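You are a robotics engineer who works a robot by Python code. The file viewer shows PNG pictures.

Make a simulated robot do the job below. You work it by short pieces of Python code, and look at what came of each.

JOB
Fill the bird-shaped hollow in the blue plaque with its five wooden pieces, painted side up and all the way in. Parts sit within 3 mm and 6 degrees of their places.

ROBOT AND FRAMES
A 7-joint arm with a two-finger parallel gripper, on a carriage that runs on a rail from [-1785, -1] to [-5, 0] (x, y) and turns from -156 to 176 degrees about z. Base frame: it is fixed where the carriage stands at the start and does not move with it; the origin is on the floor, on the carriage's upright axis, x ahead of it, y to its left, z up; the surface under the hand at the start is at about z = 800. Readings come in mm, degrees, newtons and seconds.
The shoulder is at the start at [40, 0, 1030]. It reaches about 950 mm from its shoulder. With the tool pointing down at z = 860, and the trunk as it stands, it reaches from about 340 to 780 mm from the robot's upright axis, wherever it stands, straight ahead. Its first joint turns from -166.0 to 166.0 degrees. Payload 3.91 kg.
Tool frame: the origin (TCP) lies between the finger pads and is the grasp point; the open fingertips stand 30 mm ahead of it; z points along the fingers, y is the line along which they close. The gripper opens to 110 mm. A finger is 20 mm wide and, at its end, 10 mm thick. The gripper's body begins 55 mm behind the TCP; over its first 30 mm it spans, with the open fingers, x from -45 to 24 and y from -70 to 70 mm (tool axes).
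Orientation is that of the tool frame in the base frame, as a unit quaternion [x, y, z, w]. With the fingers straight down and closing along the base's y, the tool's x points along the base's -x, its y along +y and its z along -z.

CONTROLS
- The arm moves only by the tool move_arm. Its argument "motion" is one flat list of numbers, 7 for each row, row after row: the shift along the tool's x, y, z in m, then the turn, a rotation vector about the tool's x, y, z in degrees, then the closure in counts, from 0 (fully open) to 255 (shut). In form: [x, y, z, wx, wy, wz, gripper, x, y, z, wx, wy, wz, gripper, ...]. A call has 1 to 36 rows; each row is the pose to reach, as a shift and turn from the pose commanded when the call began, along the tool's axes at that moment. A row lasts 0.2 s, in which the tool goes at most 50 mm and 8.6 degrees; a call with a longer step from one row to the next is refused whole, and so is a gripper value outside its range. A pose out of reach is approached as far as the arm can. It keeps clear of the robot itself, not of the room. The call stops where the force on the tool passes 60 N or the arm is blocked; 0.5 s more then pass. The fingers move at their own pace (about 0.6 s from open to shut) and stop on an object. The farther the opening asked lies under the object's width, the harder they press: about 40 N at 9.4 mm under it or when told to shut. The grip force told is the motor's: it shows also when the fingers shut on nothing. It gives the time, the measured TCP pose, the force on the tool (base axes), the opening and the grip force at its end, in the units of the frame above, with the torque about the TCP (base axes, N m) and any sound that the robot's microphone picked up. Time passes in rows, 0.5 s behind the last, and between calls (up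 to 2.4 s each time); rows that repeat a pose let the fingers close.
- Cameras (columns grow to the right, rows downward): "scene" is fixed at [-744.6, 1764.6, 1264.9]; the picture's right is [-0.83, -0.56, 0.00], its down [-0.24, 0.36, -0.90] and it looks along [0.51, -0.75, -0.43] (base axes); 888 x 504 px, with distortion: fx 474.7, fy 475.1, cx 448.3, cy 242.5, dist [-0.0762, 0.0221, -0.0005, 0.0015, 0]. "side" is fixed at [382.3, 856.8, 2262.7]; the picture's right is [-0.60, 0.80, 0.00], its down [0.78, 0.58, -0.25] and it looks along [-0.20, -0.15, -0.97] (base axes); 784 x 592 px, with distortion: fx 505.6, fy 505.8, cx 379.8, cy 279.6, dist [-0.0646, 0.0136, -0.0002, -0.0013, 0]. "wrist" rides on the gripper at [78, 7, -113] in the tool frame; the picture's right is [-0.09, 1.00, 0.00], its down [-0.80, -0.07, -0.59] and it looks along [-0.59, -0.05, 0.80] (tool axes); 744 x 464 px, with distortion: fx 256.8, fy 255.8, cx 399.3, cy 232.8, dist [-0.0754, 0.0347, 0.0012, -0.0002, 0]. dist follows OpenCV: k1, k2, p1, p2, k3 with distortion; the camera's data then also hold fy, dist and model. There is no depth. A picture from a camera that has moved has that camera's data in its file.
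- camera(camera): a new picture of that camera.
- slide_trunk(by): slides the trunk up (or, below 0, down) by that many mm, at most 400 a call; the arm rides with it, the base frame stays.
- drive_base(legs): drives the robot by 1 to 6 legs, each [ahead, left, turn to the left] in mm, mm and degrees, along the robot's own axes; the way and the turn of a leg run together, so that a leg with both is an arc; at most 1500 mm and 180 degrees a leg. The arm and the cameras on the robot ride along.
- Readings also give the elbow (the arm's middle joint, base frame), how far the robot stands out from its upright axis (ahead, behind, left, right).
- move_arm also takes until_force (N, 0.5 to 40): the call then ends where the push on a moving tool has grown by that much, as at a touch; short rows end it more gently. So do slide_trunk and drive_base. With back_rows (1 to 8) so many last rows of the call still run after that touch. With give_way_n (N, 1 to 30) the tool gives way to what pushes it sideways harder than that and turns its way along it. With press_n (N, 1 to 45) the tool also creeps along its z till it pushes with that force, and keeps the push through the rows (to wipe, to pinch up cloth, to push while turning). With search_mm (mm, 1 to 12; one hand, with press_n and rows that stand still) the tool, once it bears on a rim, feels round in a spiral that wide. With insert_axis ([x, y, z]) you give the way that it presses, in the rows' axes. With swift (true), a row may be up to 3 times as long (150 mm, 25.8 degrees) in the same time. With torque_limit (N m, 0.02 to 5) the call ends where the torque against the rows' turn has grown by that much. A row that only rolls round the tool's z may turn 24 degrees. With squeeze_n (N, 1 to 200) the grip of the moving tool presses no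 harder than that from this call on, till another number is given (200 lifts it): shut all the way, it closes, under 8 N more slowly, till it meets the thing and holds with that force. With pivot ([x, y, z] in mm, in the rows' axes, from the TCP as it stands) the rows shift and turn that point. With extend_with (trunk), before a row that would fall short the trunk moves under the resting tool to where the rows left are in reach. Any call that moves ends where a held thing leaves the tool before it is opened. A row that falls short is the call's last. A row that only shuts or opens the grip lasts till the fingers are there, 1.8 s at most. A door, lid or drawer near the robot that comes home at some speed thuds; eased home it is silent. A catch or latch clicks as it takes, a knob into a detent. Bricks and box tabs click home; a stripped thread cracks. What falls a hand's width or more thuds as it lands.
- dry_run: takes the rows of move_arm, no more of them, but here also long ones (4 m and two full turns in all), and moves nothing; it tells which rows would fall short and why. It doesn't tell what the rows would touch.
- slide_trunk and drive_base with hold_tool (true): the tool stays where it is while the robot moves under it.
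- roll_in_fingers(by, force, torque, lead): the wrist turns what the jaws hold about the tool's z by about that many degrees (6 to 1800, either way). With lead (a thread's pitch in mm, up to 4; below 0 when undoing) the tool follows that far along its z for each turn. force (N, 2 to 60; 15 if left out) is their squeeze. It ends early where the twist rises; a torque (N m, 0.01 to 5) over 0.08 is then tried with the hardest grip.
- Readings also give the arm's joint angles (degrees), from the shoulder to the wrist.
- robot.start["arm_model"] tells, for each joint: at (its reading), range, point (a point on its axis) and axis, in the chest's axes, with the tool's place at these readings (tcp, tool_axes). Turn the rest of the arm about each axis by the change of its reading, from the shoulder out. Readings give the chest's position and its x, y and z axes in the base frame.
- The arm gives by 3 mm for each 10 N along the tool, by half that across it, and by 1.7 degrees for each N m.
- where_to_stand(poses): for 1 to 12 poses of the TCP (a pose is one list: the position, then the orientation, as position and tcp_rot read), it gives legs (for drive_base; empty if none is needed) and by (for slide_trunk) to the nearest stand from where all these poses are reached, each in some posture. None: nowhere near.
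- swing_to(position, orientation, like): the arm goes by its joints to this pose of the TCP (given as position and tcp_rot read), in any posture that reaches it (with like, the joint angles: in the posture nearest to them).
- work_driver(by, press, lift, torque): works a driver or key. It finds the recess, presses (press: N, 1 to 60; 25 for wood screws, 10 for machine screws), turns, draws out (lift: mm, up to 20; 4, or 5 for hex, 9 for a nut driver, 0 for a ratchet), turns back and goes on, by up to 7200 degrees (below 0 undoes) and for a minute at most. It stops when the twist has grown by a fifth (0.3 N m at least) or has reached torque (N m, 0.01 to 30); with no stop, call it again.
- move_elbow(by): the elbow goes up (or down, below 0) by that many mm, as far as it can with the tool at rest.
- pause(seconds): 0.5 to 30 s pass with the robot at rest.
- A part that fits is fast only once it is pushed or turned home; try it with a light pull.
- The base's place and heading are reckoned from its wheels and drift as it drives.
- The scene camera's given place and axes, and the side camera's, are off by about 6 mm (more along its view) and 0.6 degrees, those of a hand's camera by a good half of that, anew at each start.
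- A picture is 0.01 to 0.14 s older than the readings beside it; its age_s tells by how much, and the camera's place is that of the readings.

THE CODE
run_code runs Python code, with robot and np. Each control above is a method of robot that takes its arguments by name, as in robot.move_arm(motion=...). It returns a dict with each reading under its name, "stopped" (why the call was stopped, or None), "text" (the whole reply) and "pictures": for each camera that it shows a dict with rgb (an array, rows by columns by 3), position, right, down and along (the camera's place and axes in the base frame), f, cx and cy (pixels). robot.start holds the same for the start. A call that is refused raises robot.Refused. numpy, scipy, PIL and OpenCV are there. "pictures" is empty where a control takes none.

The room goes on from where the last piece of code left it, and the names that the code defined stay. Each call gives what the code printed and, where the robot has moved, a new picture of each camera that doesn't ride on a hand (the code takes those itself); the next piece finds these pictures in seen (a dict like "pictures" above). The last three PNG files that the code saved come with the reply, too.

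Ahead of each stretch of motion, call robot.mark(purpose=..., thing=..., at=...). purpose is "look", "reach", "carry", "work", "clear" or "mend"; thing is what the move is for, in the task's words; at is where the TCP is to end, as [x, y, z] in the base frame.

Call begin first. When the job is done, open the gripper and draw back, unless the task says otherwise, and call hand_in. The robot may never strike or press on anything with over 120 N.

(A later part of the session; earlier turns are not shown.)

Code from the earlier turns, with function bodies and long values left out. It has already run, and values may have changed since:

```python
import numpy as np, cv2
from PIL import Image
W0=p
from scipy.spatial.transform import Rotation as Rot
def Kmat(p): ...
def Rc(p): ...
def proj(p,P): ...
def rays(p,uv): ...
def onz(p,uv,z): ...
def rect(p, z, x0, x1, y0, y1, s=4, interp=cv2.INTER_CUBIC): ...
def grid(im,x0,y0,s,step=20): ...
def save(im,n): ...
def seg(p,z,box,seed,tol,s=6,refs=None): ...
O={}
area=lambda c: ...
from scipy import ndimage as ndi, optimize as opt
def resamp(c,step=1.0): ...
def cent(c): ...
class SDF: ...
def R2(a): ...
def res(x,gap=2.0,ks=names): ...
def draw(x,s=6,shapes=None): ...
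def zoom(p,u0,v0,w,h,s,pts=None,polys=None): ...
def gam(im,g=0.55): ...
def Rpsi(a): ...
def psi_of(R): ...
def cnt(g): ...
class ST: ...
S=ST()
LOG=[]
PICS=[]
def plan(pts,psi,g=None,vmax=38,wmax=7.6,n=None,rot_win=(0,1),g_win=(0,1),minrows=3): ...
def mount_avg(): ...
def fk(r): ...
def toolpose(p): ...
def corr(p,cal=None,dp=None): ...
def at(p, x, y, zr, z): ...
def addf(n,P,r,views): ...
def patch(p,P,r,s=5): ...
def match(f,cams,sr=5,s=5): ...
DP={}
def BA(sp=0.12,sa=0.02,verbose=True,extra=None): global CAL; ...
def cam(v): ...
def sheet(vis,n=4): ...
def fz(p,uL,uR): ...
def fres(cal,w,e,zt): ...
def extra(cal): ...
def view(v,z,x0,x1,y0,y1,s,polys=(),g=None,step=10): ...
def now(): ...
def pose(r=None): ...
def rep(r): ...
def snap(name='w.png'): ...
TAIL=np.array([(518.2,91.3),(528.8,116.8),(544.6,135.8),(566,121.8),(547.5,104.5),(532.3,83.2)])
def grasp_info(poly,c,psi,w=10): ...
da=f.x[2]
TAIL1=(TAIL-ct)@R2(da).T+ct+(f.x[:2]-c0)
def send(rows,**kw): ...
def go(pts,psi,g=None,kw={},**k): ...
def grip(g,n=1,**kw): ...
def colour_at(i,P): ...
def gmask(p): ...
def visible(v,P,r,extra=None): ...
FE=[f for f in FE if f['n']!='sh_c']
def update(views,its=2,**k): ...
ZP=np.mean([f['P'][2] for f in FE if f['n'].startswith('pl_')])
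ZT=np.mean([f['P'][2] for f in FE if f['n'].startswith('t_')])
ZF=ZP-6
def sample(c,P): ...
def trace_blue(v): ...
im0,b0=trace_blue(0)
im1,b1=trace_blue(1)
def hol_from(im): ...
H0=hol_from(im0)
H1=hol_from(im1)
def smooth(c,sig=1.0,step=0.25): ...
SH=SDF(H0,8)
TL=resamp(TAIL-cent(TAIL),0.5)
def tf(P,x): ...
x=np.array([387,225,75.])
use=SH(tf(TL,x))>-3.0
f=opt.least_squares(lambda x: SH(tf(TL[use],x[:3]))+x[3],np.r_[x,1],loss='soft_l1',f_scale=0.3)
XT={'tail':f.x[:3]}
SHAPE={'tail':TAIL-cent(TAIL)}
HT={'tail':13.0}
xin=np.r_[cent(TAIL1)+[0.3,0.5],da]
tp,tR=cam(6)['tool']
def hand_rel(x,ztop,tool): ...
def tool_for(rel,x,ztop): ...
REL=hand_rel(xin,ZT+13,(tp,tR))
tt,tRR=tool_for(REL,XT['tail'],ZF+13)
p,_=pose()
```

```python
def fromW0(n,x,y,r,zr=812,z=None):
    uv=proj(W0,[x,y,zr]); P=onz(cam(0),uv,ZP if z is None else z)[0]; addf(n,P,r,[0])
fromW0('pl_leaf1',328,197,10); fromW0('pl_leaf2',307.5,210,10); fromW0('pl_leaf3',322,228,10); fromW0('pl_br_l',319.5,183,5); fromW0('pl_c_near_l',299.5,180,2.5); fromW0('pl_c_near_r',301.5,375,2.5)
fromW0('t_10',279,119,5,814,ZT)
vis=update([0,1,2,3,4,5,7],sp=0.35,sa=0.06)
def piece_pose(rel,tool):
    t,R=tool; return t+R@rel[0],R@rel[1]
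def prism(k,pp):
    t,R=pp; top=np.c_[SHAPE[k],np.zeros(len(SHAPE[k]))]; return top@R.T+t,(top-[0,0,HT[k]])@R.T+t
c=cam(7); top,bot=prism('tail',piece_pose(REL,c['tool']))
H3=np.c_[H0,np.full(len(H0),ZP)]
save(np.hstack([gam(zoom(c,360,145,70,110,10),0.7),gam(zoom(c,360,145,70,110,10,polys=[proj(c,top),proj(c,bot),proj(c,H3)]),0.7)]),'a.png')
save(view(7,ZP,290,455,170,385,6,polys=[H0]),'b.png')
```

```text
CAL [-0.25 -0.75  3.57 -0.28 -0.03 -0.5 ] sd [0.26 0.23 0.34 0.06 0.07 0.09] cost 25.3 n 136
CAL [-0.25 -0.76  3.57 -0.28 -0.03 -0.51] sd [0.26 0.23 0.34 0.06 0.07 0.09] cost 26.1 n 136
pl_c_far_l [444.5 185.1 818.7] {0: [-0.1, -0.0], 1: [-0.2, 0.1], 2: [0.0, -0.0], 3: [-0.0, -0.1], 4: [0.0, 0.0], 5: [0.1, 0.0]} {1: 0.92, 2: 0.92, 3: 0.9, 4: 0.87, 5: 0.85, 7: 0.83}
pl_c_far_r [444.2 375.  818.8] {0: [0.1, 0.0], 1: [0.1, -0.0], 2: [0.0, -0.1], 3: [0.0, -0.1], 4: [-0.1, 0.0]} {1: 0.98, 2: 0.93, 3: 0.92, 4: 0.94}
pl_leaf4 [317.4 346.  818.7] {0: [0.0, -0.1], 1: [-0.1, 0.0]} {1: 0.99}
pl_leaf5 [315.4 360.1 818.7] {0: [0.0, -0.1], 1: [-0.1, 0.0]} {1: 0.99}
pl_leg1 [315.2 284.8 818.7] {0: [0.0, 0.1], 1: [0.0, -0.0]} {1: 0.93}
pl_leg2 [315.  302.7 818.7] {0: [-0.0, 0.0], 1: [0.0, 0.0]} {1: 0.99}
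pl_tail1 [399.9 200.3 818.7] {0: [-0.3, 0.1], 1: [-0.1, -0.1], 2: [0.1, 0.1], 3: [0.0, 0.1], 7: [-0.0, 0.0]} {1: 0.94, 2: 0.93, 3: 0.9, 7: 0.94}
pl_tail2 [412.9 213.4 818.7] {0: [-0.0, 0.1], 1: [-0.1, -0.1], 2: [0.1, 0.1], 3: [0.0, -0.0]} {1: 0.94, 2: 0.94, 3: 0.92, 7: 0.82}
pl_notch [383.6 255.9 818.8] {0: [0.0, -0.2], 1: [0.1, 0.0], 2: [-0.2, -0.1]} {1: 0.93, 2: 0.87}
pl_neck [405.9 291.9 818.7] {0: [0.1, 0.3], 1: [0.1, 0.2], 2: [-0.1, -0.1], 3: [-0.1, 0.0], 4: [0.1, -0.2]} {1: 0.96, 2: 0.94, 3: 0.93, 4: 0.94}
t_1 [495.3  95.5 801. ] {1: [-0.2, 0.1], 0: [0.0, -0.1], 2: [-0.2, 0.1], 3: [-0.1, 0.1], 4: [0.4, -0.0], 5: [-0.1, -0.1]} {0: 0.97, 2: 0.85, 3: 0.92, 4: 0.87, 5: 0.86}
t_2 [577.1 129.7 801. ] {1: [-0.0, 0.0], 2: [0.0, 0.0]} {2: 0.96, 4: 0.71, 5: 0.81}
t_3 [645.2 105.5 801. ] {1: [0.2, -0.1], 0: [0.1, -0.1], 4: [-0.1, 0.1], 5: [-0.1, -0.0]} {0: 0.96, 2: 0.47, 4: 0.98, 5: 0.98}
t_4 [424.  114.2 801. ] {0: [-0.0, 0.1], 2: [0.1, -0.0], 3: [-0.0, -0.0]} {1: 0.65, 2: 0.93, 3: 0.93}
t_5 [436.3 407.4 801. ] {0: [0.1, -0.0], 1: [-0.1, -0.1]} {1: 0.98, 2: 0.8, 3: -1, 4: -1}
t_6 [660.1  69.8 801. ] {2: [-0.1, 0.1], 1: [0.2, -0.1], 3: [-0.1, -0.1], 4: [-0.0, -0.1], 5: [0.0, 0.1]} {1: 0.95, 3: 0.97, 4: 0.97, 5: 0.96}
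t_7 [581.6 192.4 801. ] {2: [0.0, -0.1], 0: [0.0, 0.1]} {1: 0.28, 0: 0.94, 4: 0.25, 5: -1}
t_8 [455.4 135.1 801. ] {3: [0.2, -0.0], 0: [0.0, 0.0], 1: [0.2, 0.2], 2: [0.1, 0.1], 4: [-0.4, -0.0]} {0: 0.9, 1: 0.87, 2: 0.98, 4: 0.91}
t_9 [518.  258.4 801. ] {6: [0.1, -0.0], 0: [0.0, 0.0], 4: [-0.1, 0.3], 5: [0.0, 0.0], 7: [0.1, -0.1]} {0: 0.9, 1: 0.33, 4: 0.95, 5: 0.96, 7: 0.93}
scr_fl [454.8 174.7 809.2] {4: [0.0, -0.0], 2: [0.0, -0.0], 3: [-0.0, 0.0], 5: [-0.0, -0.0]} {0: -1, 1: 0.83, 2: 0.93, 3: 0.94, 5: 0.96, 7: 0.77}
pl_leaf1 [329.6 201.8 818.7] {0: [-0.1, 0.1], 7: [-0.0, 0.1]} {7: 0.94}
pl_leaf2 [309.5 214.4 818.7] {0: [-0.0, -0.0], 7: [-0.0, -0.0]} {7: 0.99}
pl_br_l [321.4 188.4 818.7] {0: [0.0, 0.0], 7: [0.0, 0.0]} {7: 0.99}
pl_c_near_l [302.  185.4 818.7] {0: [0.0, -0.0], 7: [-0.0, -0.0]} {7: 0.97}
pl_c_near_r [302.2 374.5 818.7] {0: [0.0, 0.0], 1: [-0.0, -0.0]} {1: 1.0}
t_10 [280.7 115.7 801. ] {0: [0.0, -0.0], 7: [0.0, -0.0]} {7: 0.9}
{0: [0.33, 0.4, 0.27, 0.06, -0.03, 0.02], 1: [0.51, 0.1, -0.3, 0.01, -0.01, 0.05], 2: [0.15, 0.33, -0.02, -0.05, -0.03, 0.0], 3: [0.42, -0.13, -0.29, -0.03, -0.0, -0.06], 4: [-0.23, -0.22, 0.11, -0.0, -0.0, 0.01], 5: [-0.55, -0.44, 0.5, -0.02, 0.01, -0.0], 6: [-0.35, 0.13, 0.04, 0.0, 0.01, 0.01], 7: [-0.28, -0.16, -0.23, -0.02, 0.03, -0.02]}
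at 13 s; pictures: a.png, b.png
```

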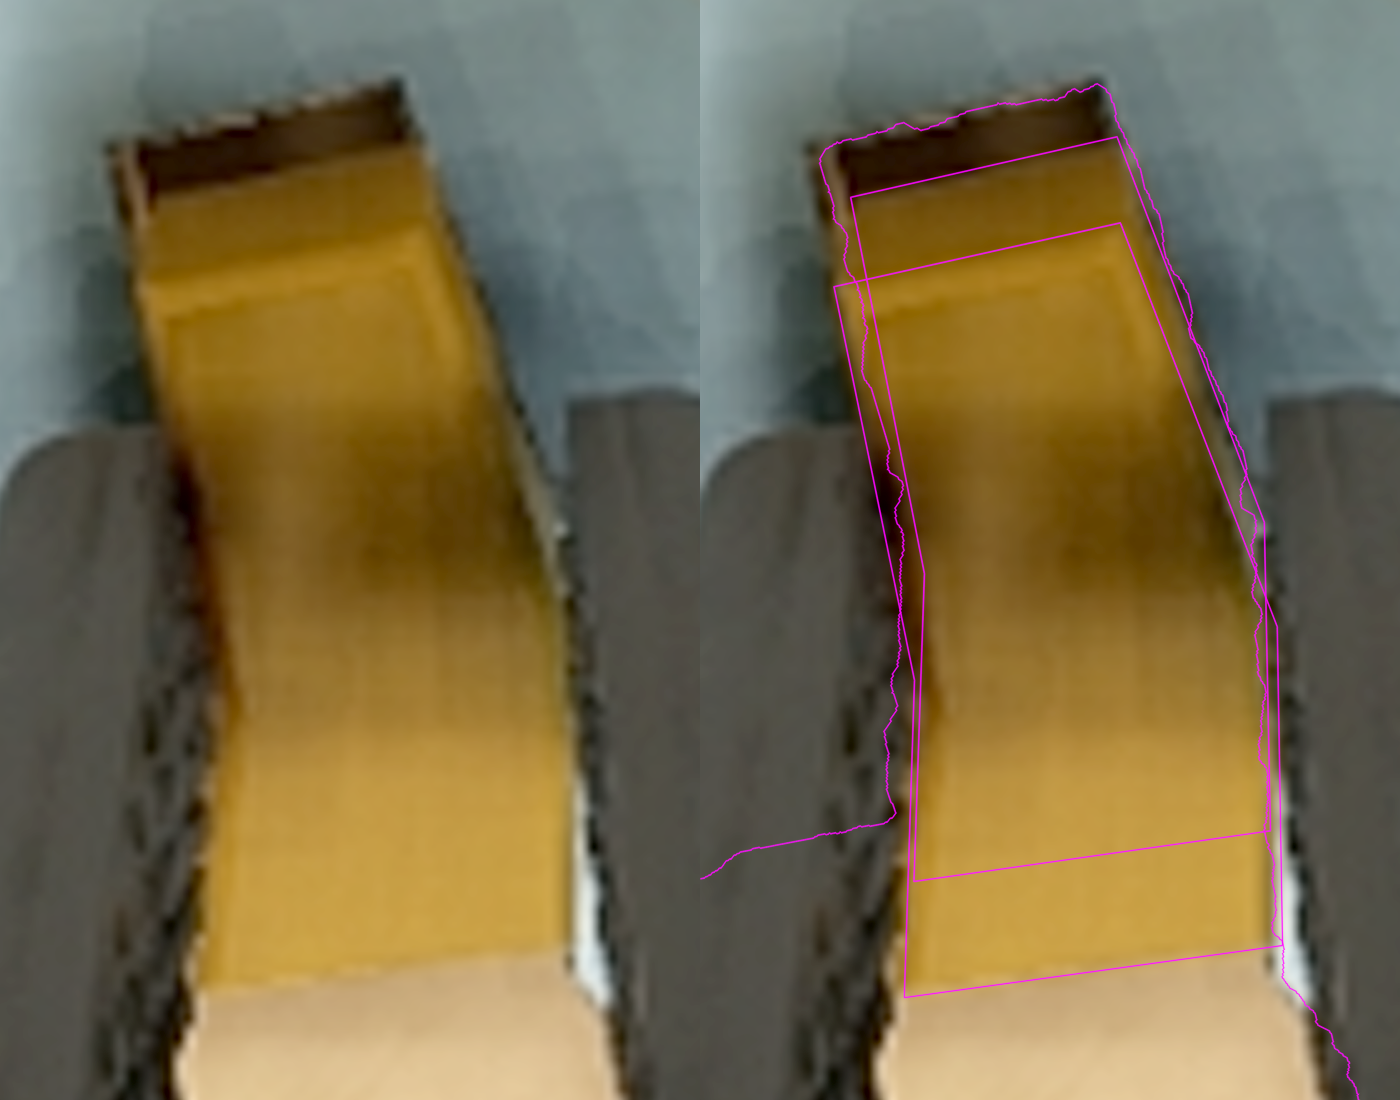

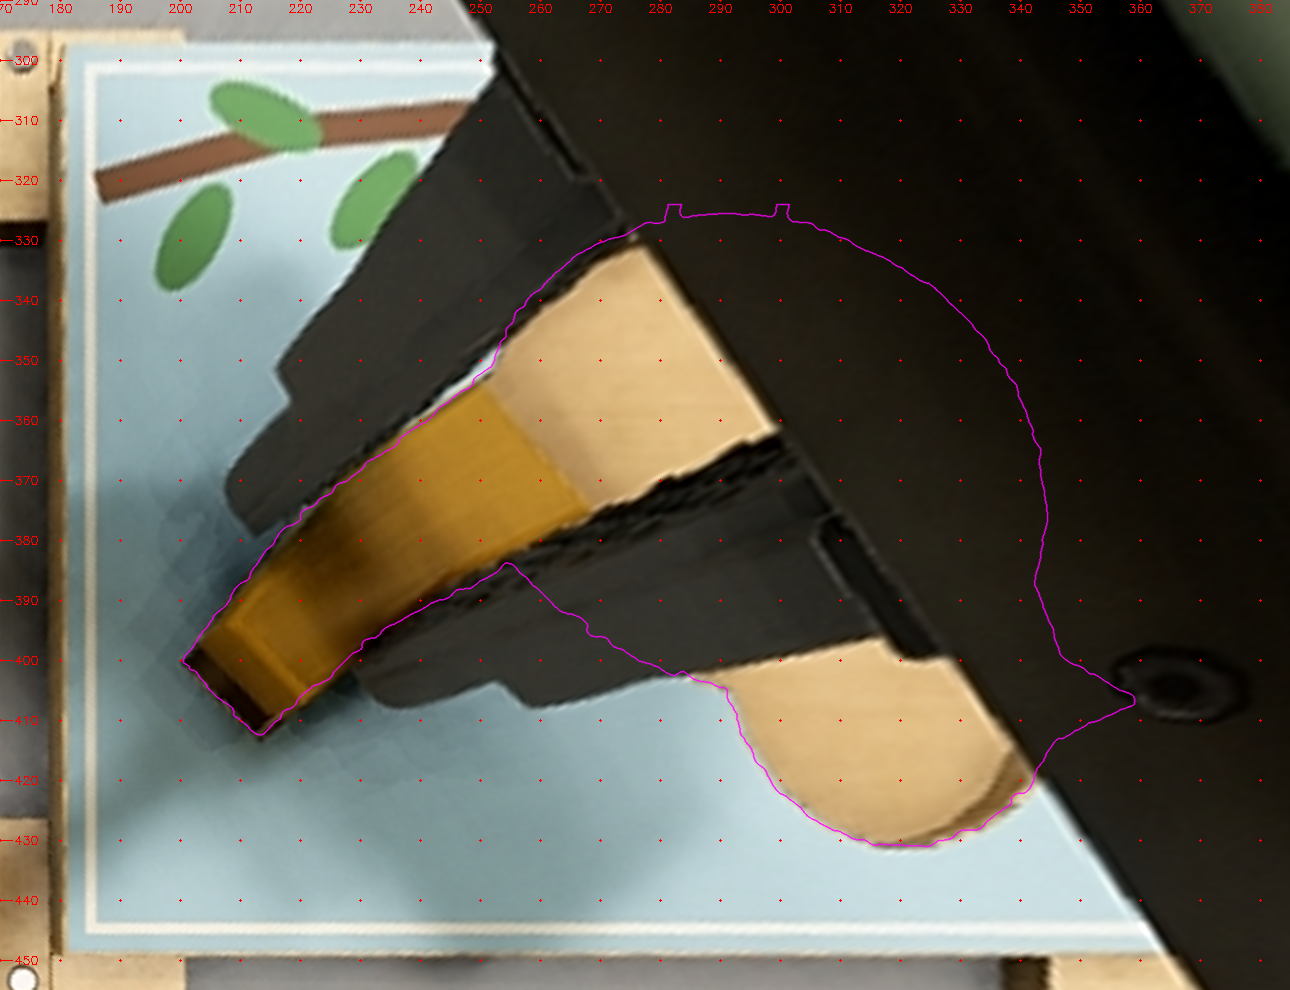

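```python
def normals(c):
    t=np.roll(c,-2,0)-np.roll(c,2,0); t/=np.linalg.norm(t,axis=1)[:,None]; n=np.c_[t[:,1],-t[:,0]]
    if np.sum(c[:,0]*np.roll(c[:,1],-1)-np.roll(c[:,0],-1)*c[:,1])<0: n=-n
    return n
def free(v,P):
    c=cam(v)
    if 'gm' not in PICS[v]: PICS[v]['gm']=gmask(PICS[v])
    cc=(P-c['position'])@Rc(c).T; uv=proj(c,P)
    ok=(cc[:,2]>20)&(np.abs(cc[:,:2]/cc[:,2:])<1.9).all(1)&(uv>3).all(1)&(uv[:,0]<740)&(uv[:,1]<460)
    u=np.clip(uv,0,[743,463]).astype(int); return ok&(PICS[v]['gm'][u[:,1],u[:,0]]==0)
Hs=H0[H0[:,0]>325.3]; Hs=resamp(smooth(Hs,0.7),0.5); Nn=normals(smooth(Hs,1.0,0.5)[:len(Hs)]) if False else normals(Hs)
ts=np.arange(-3,3.01,0.1); offs=[]
for v in [0,1,2,3,4,5]:
    c=cam(v); P=np.concatenate([Hs[:,None]+Nn[:,None]*ts[None,:,None],np.full((len(Hs),len(ts),1),ZP)],-1)
    I=sample(c,P); B=I[...,2]; ok=free(v,P[:,0])&free(v,P[:,-1])
    out=B[:,-6:].mean(1); o=np.full(len(Hs),np.nan)
    for i in np.where(ok&(out>150))[0]:
        th=out[i]-0.5*(out[i]-100); k=np.where(B[i]<th)[0]
        if len(k) and k[-1]<len(ts)-1: k=k[-1]; o[i]=ts[k]+0.1*(th-B[i,k])/(B[i,k+1]-B[i,k])
    offs.append(o); print(v,np.isfinite(o).sum(),np.nanmedian(o).round(2),np.nanstd(o).round(2))
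offs=np.array(offs); o=np.nanmedian(offs,0); idx=np.arange(len(o)); o=np.interp(idx,idx[np.isfinite(o)],o[np.isfinite(o)])
HP=Hs+Nn*o[:,None]
def line(a,b,pts=HP,m=2.0,w=1.5):
    a=np.array(a,float);b=np.array(b,float); L=np.linalg.norm(b-a); d=(b-a)/L; s=(pts-a)@d; n=(pts-a)@[-d[1],d[0]]
    q=pts[(s>m)&(s<L-m)&(np.abs(n)<w)]; c=q.mean(0); vt=np.linalg.svd(q-c)[2]; return c,vt[0],np.std((q-c)@vt[1])
def inter(l1,l2): t=np.linalg.solve(np.c_[l1[1],-l2[1]],l2[0]-l1[0]); return l1[0]+t[0]*l1[1]
Vx=[(362,238),(378.3,216.2),(399.9,199.8),(413.2,213.2),(396.5,230.8),(383.5,255)]
Ls=[line(Vx[i],Vx[i+1]) for i in range(5)]; print([round(l[2],2) for l in Ls],[round(np.degrees(np.arctan2(l[1][1],l[1][0]))%180,1) for l in Ls])
print([inter(Ls[i],Ls[i+1]).round(2) for i in range(4)])
HOLP=smooth(HP,0.8); SH=SDF(HOLP,8)
# tail outline in hand from picture 7 (outer edge of the chamfer lies ~1.2 mm under the top)
c=cam(7); pp=piece_pose(REL,c['tool']); zt=pp[0][2]
px=lambda x,y:(360+x/10,145+y/10)
q=onz(c,[px(141,287),px(425,225),px(573,945),px(203,993)],zt-1.0)
print('seen',q[:,:2].round(2)); print('model',prism('tail',pp)[0][[5,0,2,3],:2].round(2))
print('bottom',onz(c,[px(150,200),px(420,145)],zt-13)[:,:2].round(2))
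print('target',tf(SHAPE['tail'],XT['tail'])[[5,0,2,3]].round(2))
```

```text
0 890 0.28 0.34
1 892 0.03 0.37
2 689 0.11 0.42
3 452 0.2 0.43
4 350 0.31 0.39
5 79 0.36 0.34
code23:21: RuntimeWarning: All-NaN slice encountered
  offs=np.array(offs); o=np.nanmedian(offs,0); idx=np.arange(len(o)); o=np.interp(idx,idx[np.isfinite(o)],o[np.isfinite(o)])
[np.float64(0.12), np.float64(0.09), np.float64(0.04), np.float64(0.17), np.float64(0.15)] [np.float64(127.0), np.float64(142.1), np.float64(44.5), np.float64(130.9), np.float64(116.9)]
[array([377.75, 217.42]), array([400.24, 199.91]), array([413.49, 212.94]), array([395.45, 233.77])]
seen [[409.85 212.63]
 [398.37 201.12]
 [362.75 238.28]
 [381.58 254.86]]
model [[410.41 212.29]
 [399.   200.7 ]
 [362.63 237.5 ]
 [381.59 254.66]]
bottom [[410.34 212.43]
 [398.53 201.  ]]
target [[411.39 212.87]
 [400.   201.27]
 [363.59 238.03]
 [382.53 255.21]]
at 13 s; pictures: none, as the robot has not moved
```

```python
def rigid(A,B):
    ca,cb=A.mean(0),B.mean(0); a=A-ca; b=B-cb
    th=np.degrees(np.arctan2(np.sum(a[:,0]*b[:,1]-a[:,1]*b[:,0]),np.sum(a*b))); return np.r_[cb-R2(th)@ca,th]
xs=rigid(SHAPE['tail'][[5,0,2,3]],q[:,:2]); print(xs)
x=XT['tail']; sdv=SH(tf(TL,x)); use=(sdv>-2.0)&(np.min(np.linalg.norm(TL[:,None]-SHAPE['tail'][None],axis=2),1)>2.5)
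f=opt.least_squares(lambda x: SH(tf(TL[use],x[:3]))+x[3],np.r_[x,1],loss='soft_l1',f_scale=0.3); print(f.x,np.std(f.fun))
XT['tail']=f.x[:3]
def descend(i,xs,xt,zbot,over=1.2,lead=2,step=1.6,force=4,z_stop=None):
    # xs: where the held piece is (picture i), xt: where it belongs; zbot: height of its underside now
    t,R=cam(i)['tool']; dth=(xt[2]-xs[2]+180)%360-180
    tip=t+R@[0,0,33]
    new=R2(dth)@(tip[:2]-xs[:2])+xt[:2]; d=new-tip[:2]
    Rz=Rot.from_euler('z',dth,degrees=True).as_matrix()
    dz=(ZF-over if z_stop is None else z_stop)-zbot; n=int(np.ceil(-dz/step)); rows=[]
    print('shift',d.round(2),'turn',round(dth,2),'dz',round(dz,2))
    for k in range(1,n+1):
        w=min(1,k/lead); rows+=list(R.T@np.r_[d*w,dz*k/n]/1000)+list(R.T@np.array([0,0,dth*w]))+[S.g]
    return send([float(v) for v in rows],until_force=force)
z0=pose()[0][2]; zb=zt-13
r=descend(7,xs,XT['tail'],zb)
print('underside',zb+pose()[0][2]-z0,'floor',ZF)
i=snap()
c=cam(i); top,bot=prism('tail',(np.r_[XT['tail'][:2],ZF+12],Rot.from_euler('z',XT['tail'][2],degrees=True).as_matrix()))
H3=np.c_[HOLP,np.full(len(HOLP),ZP)]
save(np.hstack([gam(zoom(c,360,145,70,110,10),0.7),gam(zoom(c,360,145,70,110,10,polys=[proj(c,top),proj(c,H3)]),0.7)]),'a.png')
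```

```text
[385.71946445 227.04902975  74.69805844]
[387.2985859  227.26028033  75.35451245   1.13613572] 0.1490893251570598
shift [1.63 0.24] turn 0.66 dz -14.02
9 rows
pos [388.58 221.9  848.89] psi 127.79 z-axis [-0.002 -0.006 -1.   ] | read [388.7, 223.0, 849.5] F [0.3, 0.2, -1.1] T [0.02, 0.01, -0.04] gap 21.7 18.8 stop stopped in row 9: the force on the tool changed by as much as was asked; the commanded pose now lies on the row's line, as far along as the tool got q7 -65.3
   actual-cmd [-1.29 -0.74 -0.51 -0.05 -0.19  0.11]
underside 811.7915405732257 floor 812.7243603747268
pic 8
at 15 s; pictures: scene, side, w.png, a.png
```

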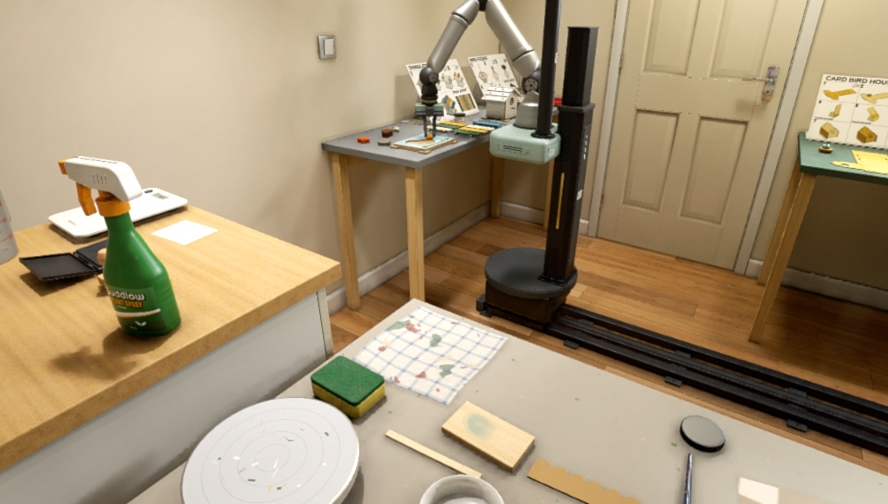

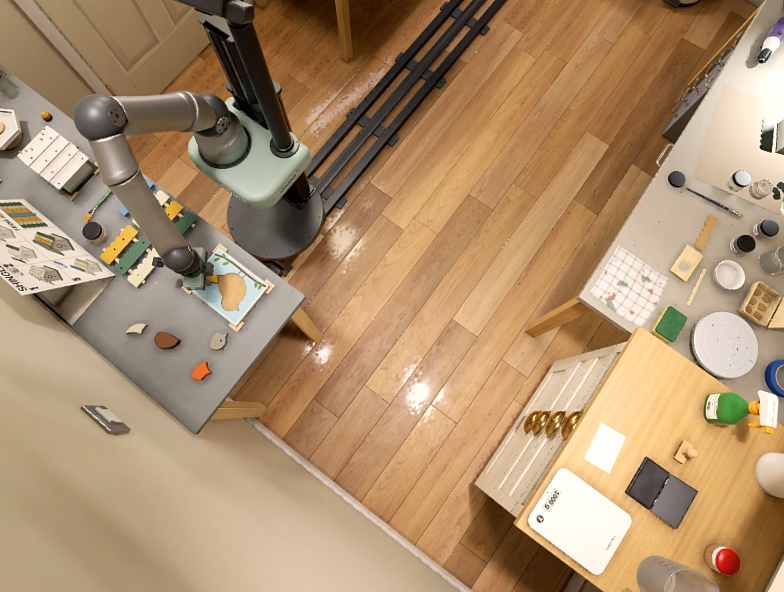

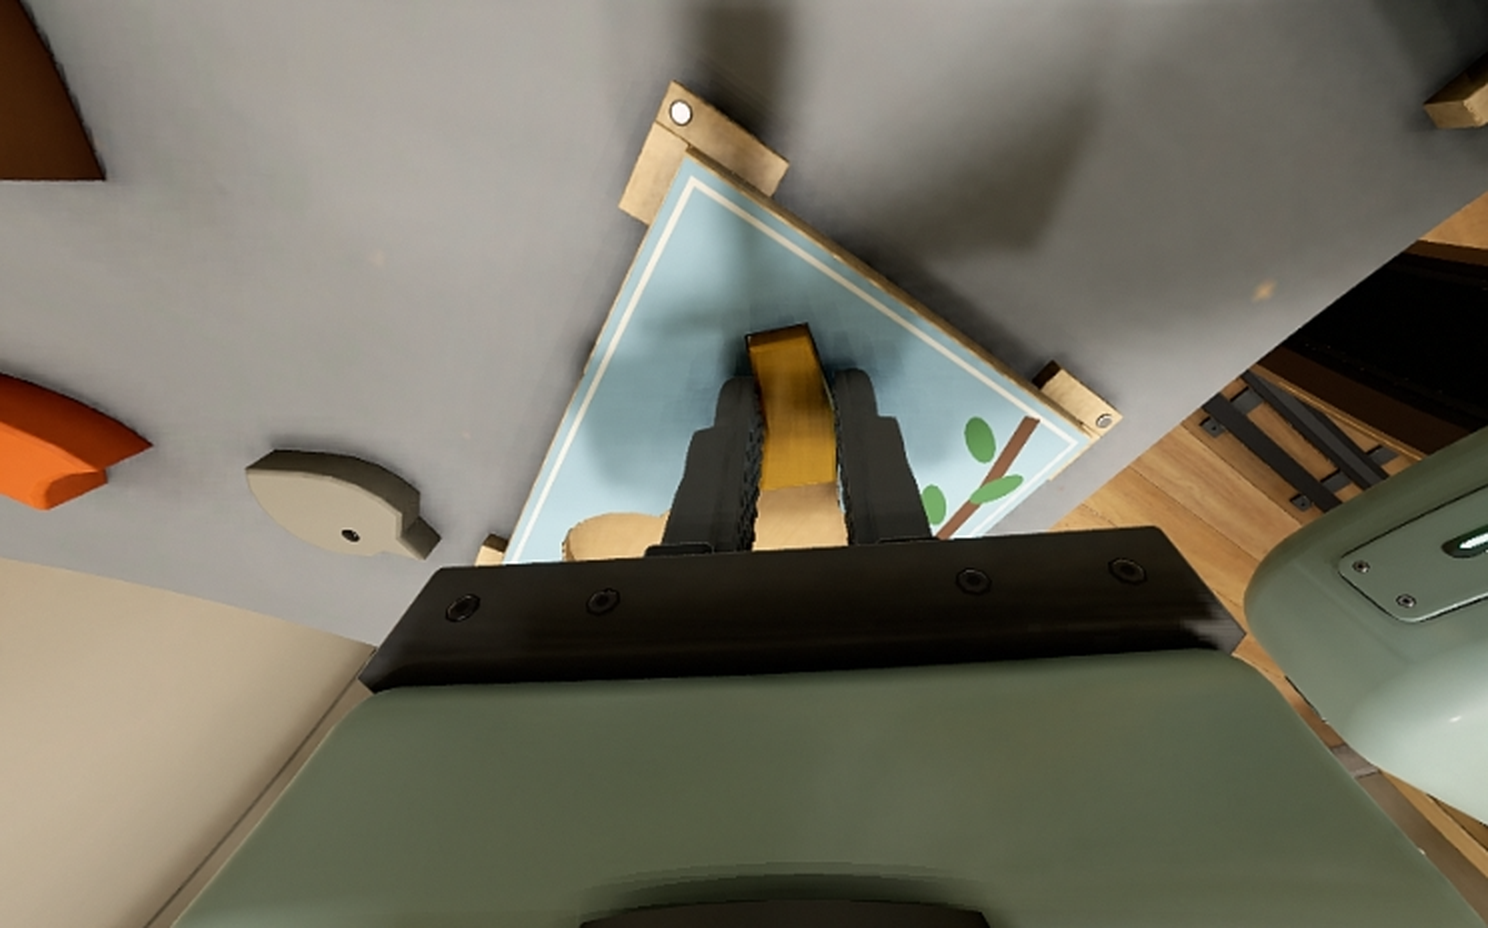

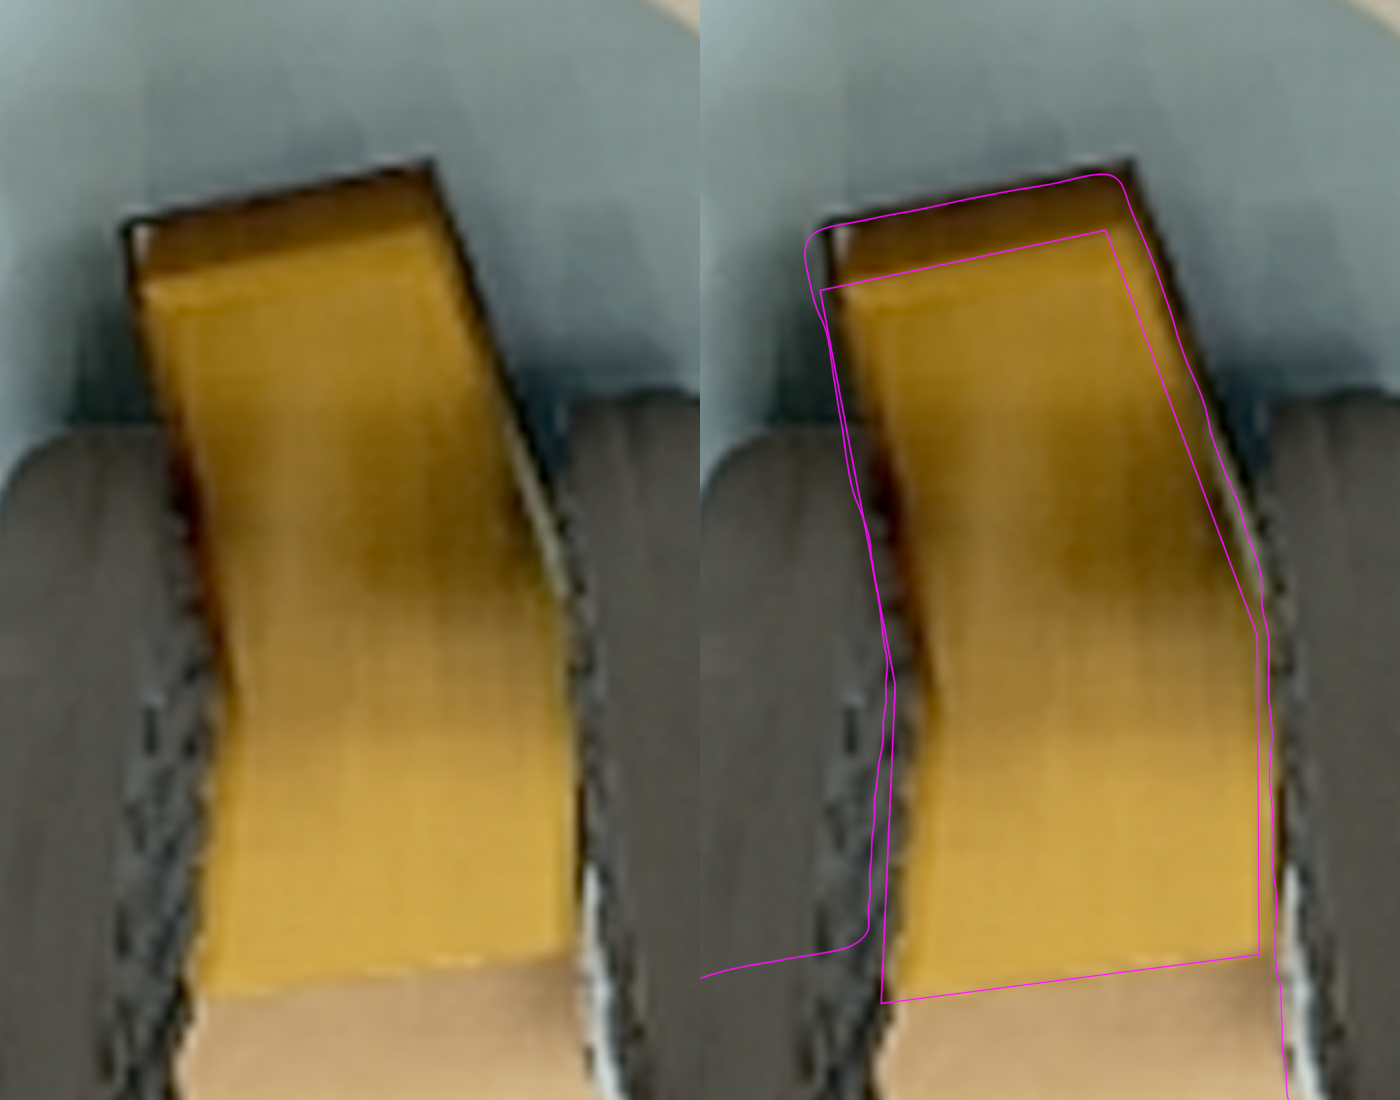

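```python
def localize(v,sp=0.8,sa=0.2,minsc=0.8,verbose=True,sr=3):
    # pose of picture v against the fixed features
    DP[v]=DP.get(v,np.zeros(6))
    for it in range(2):
        obs=[]
        for f in FE:
            if len(f['obs'])<2 or v in f.get('no',[]) or f.get('dead',1e9)<=v or not visible(v,f['P'],f['r']+0.5): continue
            best=None
            for v0 in f['obs']:
                if v0==v: continue
                P=onz(cam(v0),f['obs'][v0],f['P'][2])[0]
                g_=dict(P=P,r=f['r'],v=[v0,v],uv0=f['obs'][v0]); match(g_,{v0:cam(v0),v:cam(v)},sr=sr)
                if v in g_['obs'] and (best is None or g_['sc'][v]>best[0]): best=(g_['sc'][v],g_['obs'][v])
            if best and best[0]>minsc: obs.append((f,best[1],best[0]))
        if not obs: print('no features'); return []
        P=np.array([o[0]['P'] for o in obs]); uv=np.array([o[1] for o in obs])
        r=opt.least_squares(lambda d: np.r_[((proj(corr(PICS[v],None,d),P)-uv)/0.2).ravel(),d[:3]/sp,d[3:]/sa],DP[v],loss='soft_l1',f_scale=1.5)
        DP[v]=r.x
    c=cam(v); t,R=c['tool']
    if verbose: print('loc',v,'DP',r.x.round(2),'n',len(obs),'rms',np.sqrt(np.mean((proj(c,P)-uv)**2)).round(2),'tool',t.round(2),'tip',(t+R@[0,0,30]).round(2),'psi %.2f'%psi_of(R),R[:,2].round(4),[o[0]['n'] for o in obs])
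    return obs
for f in FE:
    if f['n'] in('pl_tail1','pl_tail2','pl_notch'): f['dead']=8
for v in (5,6,7,8): localize(v)
O['head'],v1=seg(cam(0),ZT+13,(465,555,320,400),(525,360),11)
O['breast'],v2=seg(cam(0),ZT+13,(560,650,340,420),(615,380),30)
O['wing'],v3=seg(cam(0),ZT+21,(560,650,195,280),(610,235),16)
O['belly'],v4=seg(cam(0),ZT+13,(580,670,105,185),(630,145),20)
save(np.vstack([np.hstack([view(v,ZT+13,470,550,325,400,6,polys=[O['head']]) for v in vs]) for vs in((0,1,4),(6,7,8))]),'a.png')
c=cam(8); top,bot=prism('tail',(np.r_[XT['tail'][:2],ZF+12],Rot.from_euler('z',XT['tail'][2],degrees=True).as_matrix()))
save(gam(zoom(c,360,145,70,110,8,polys=[proj(c,top),proj(c,H3)]),0.7),'b.png')
```

```text
loc 5 DP [-0.54 -0.42  0.53 -0.03  0.    0.01] n 7 rms 0.13 tool [544.44 168.73 838.2 ] tip [544.59 168.86 808.2 ] psi 37.70 [ 0.0053  0.0046 -1.    ] ['pl_c_far_l', 't_1', 't_2', 't_3', 't_6', 't_9', 'scr_fl']
loc 6 DP [-0.61 -0.5   0.59  0.04 -0.02 -0.01] n 7 rms 0.11 tool [544.37 168.66 838.48] tip [544.55 168.84 808.48] psi 37.68 [ 0.0059  0.0058 -1.    ] ['pl_c_far_l', 't_1', 't_2', 't_3', 't_6', 't_9', 'scr_fl']
loc 7 DP [-0.48 -0.24 -0.32 -0.02 -0.04 -0.08] n 9 rms 0.32 tool [387.64 222.3  862.32] tip [387.65 222.13 832.32] psi 126.90 [ 4.e-04 -6.e-03 -1.e+00] ['pl_c_far_l', 'pl_tail1', 'pl_tail2', 't_9', 'pl_leaf1', 'pl_leaf2', 'pl_br_l', 'pl_c_near_l', 't_10']
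loc 8 DP [ 0.62  0.56  1.43 -0.   -0.17  0.07] n 7 rms 0.18 tool [389.2  222.46 850.32] tip [389.23 222.28 820.32] psi 127.86 [ 9.e-04 -6.e-03 -1.e+00] ['pl_c_far_l', 't_9', 'pl_leaf1', 'pl_leaf2', 'pl_br_l', 'pl_c_near_l', 't_10']
at 15 s; pictures: a.png, b.png
```

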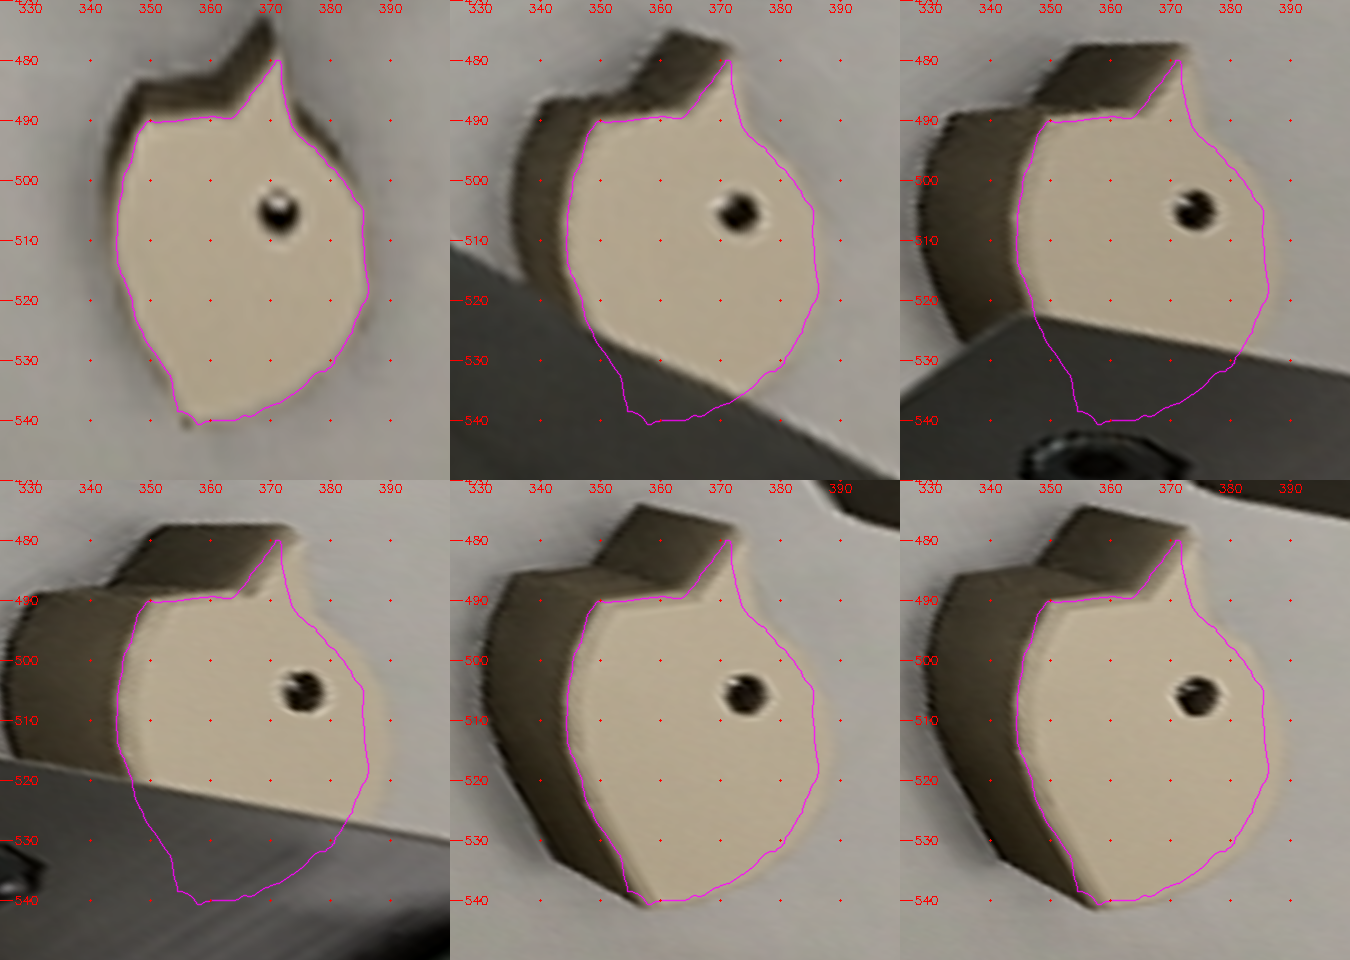

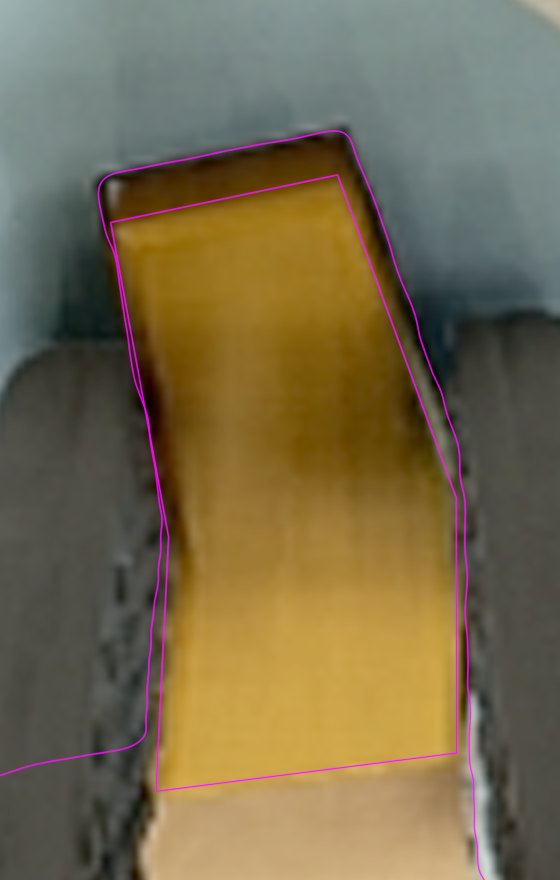

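```python
def setpose(v): S.tp=cam(v)['tool']
def send(rows,**kw):
    p0,R0=pose()
    r=robot.move_arm(motion=[float(v) for v in rows],**kw); S.r=r; S.g=rows[-1]; LOG.append(r)
    last=np.array(rows[-7:]); pc,Rcmd=(p0+R0@last[:3]*1000,R0@Rot.from_rotvec(last[3:6],degrees=True).as_matrix())
    print(len(rows)//7,'rows; cmd',pc.round(2),'psi %.2f'%psi_of(Rcmd)); rep(r)
    if not r['stopped']: S.tp=(pc,Rcmd)
    return r
def snap(name='w.png',loc=True):
    keep=S.tp; now(); p=S.pic; p['tcp']=(np.array(S.r['position']),Rot.from_quat(S.r['tcp_rot']).as_matrix()); p['gap']=S.r['finger_gap']; p['cmd']=keep; PICS.append(p); v=len(PICS)-1
    if name: Image.fromarray(p['rgb']).resize((1488,928),Image.LANCZOS).save(name)
    t,R=toolpose(p); DP[v]=np.r_[keep[0]-t,Rot.from_matrix(keep[1]@R.T).as_rotvec(degrees=True)]
    S.tp=keep; print('pic',v)
    if loc:
        obs=localize(v)
        print('   seen-cmd',(cam(v)['tool'][0]-keep[0]).round(2),Rot.from_matrix(cam(v)['tool'][1]@keep[1].T).as_rotvec(degrees=True).round(2))
    return v
setpose(8)
hs=smooth(O['head'],3)
for a in range(170,205,5): print(a,grasp_info(hs,cent(hs),a))
gh=grasp_info(hs,cent(hs),185)['c']+[0,0.7]
p,_=pose()
robot.mark(purpose='clear',thing='tail piece',at=p.tolist())
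r=grip(cnt(30))
robot.mark(purpose='reach',thing='head piece',at=[gh[0],gh[1],838.3])
r=go([[p[0]+0.5,p[1]+0.5,872],[(p[0]+gh[0])/2,(p[1]+gh[1])/2,895],[gh[0],gh[1],878]],185,cnt(62),vmax=30,rot_win=(0.2,1),g_win=(0.3,0.8))
i=snap()
```

```text
170 {'c': array([512.57, 365.1 ]), 'width': np.float64(42.8), 'pos': (np.float64(2.0), np.float64(9.9)), 'neg': (np.float64(-5.0), np.float64(-0.2)), 'com': array([0., 0.])}
175 {'c': array([512.57, 365.21]), 'width': np.float64(42.1), 'pos': (np.float64(0.4), np.float64(9.0)), 'neg': (np.float64(-5.7), np.float64(-0.7)), 'com': array([0., 0.])}
180 {'c': array([512.54, 365.22]), 'width': np.float64(41.4), 'pos': (np.float64(-0.4), np.float64(7.4)), 'neg': (np.float64(-6.5), np.float64(0.2)), 'com': array([0., 0.])}
185 {'c': array([512.51, 365.21]), 'width': np.float64(40.9), 'pos': (np.float64(-0.3), np.float64(6.1)), 'neg': (np.float64(-6.4), np.float64(5.2)), 'com': array([0., 0.])}
190 {'c': array([512.44, 365.42]), 'width': np.float64(40.9), 'pos': (np.float64(-0.5), np.float64(5.7)), 'neg': (np.float64(-1.2), np.float64(4.6)), 'com': array([0., 0.])}
195 {'c': array([512.35, 365.61]), 'width': np.float64(40.8), 'pos': (np.float64(-2.8), np.float64(5.8)), 'neg': (np.float64(-1.0), np.float64(3.8)), 'com': array([0., 0.])}
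200 {'c': array([512.27, 365.63]), 'width': np.float64(40.9), 'pos': (np.float64(-7.3), np.float64(3.5)), 'neg': (np.float64(-1.7), np.float64(3.1)), 'com': array([0., 0.])}
1 rows; cmd [389.2  222.46 850.32] psi 127.86
pos [388.58 221.9  848.89] psi 127.80 z-axis [-0.002  -0.0061 -1.    ] | read [388.6, 222.9, 849.5] F [0.4, 0.6, 0.7] T [0.04, 0.01, 0.02] gap 30.7 0.0 stop None q7 -65.3
13 rows; cmd [512.51 365.91 878.  ] psi -175.00
pos [513.7  366.2  878.27] psi -175.28 z-axis [-3.5e-03  5.0e-04 -1.0e+00] | read [512.4, 364.9, 877.2] F [-0.9, -0.3, 0.3] T [0.02, 0.01, 0.03] gap 62.3 0.0 stop None q7 -119.2
pic 9
loc 9 DP [-0.73 -1.79  0.93  0.11 -0.33 -0.07] n 7 rms 0.26 tool [512.97 364.41 879.2 ] tip [513.04 364.48 849.2 ] psi -175.35 [ 0.0023  0.0024 -1.    ] ['pl_c_far_l', 'pl_c_far_r', 't_1', 't_4', 't_5', 't_7', 't_8']
   seen-cmd [ 0.46 -1.5   1.2 ] [ 0.14 -0.13 -0.35]
at 19 s; pictures: scene, side, w.png
```

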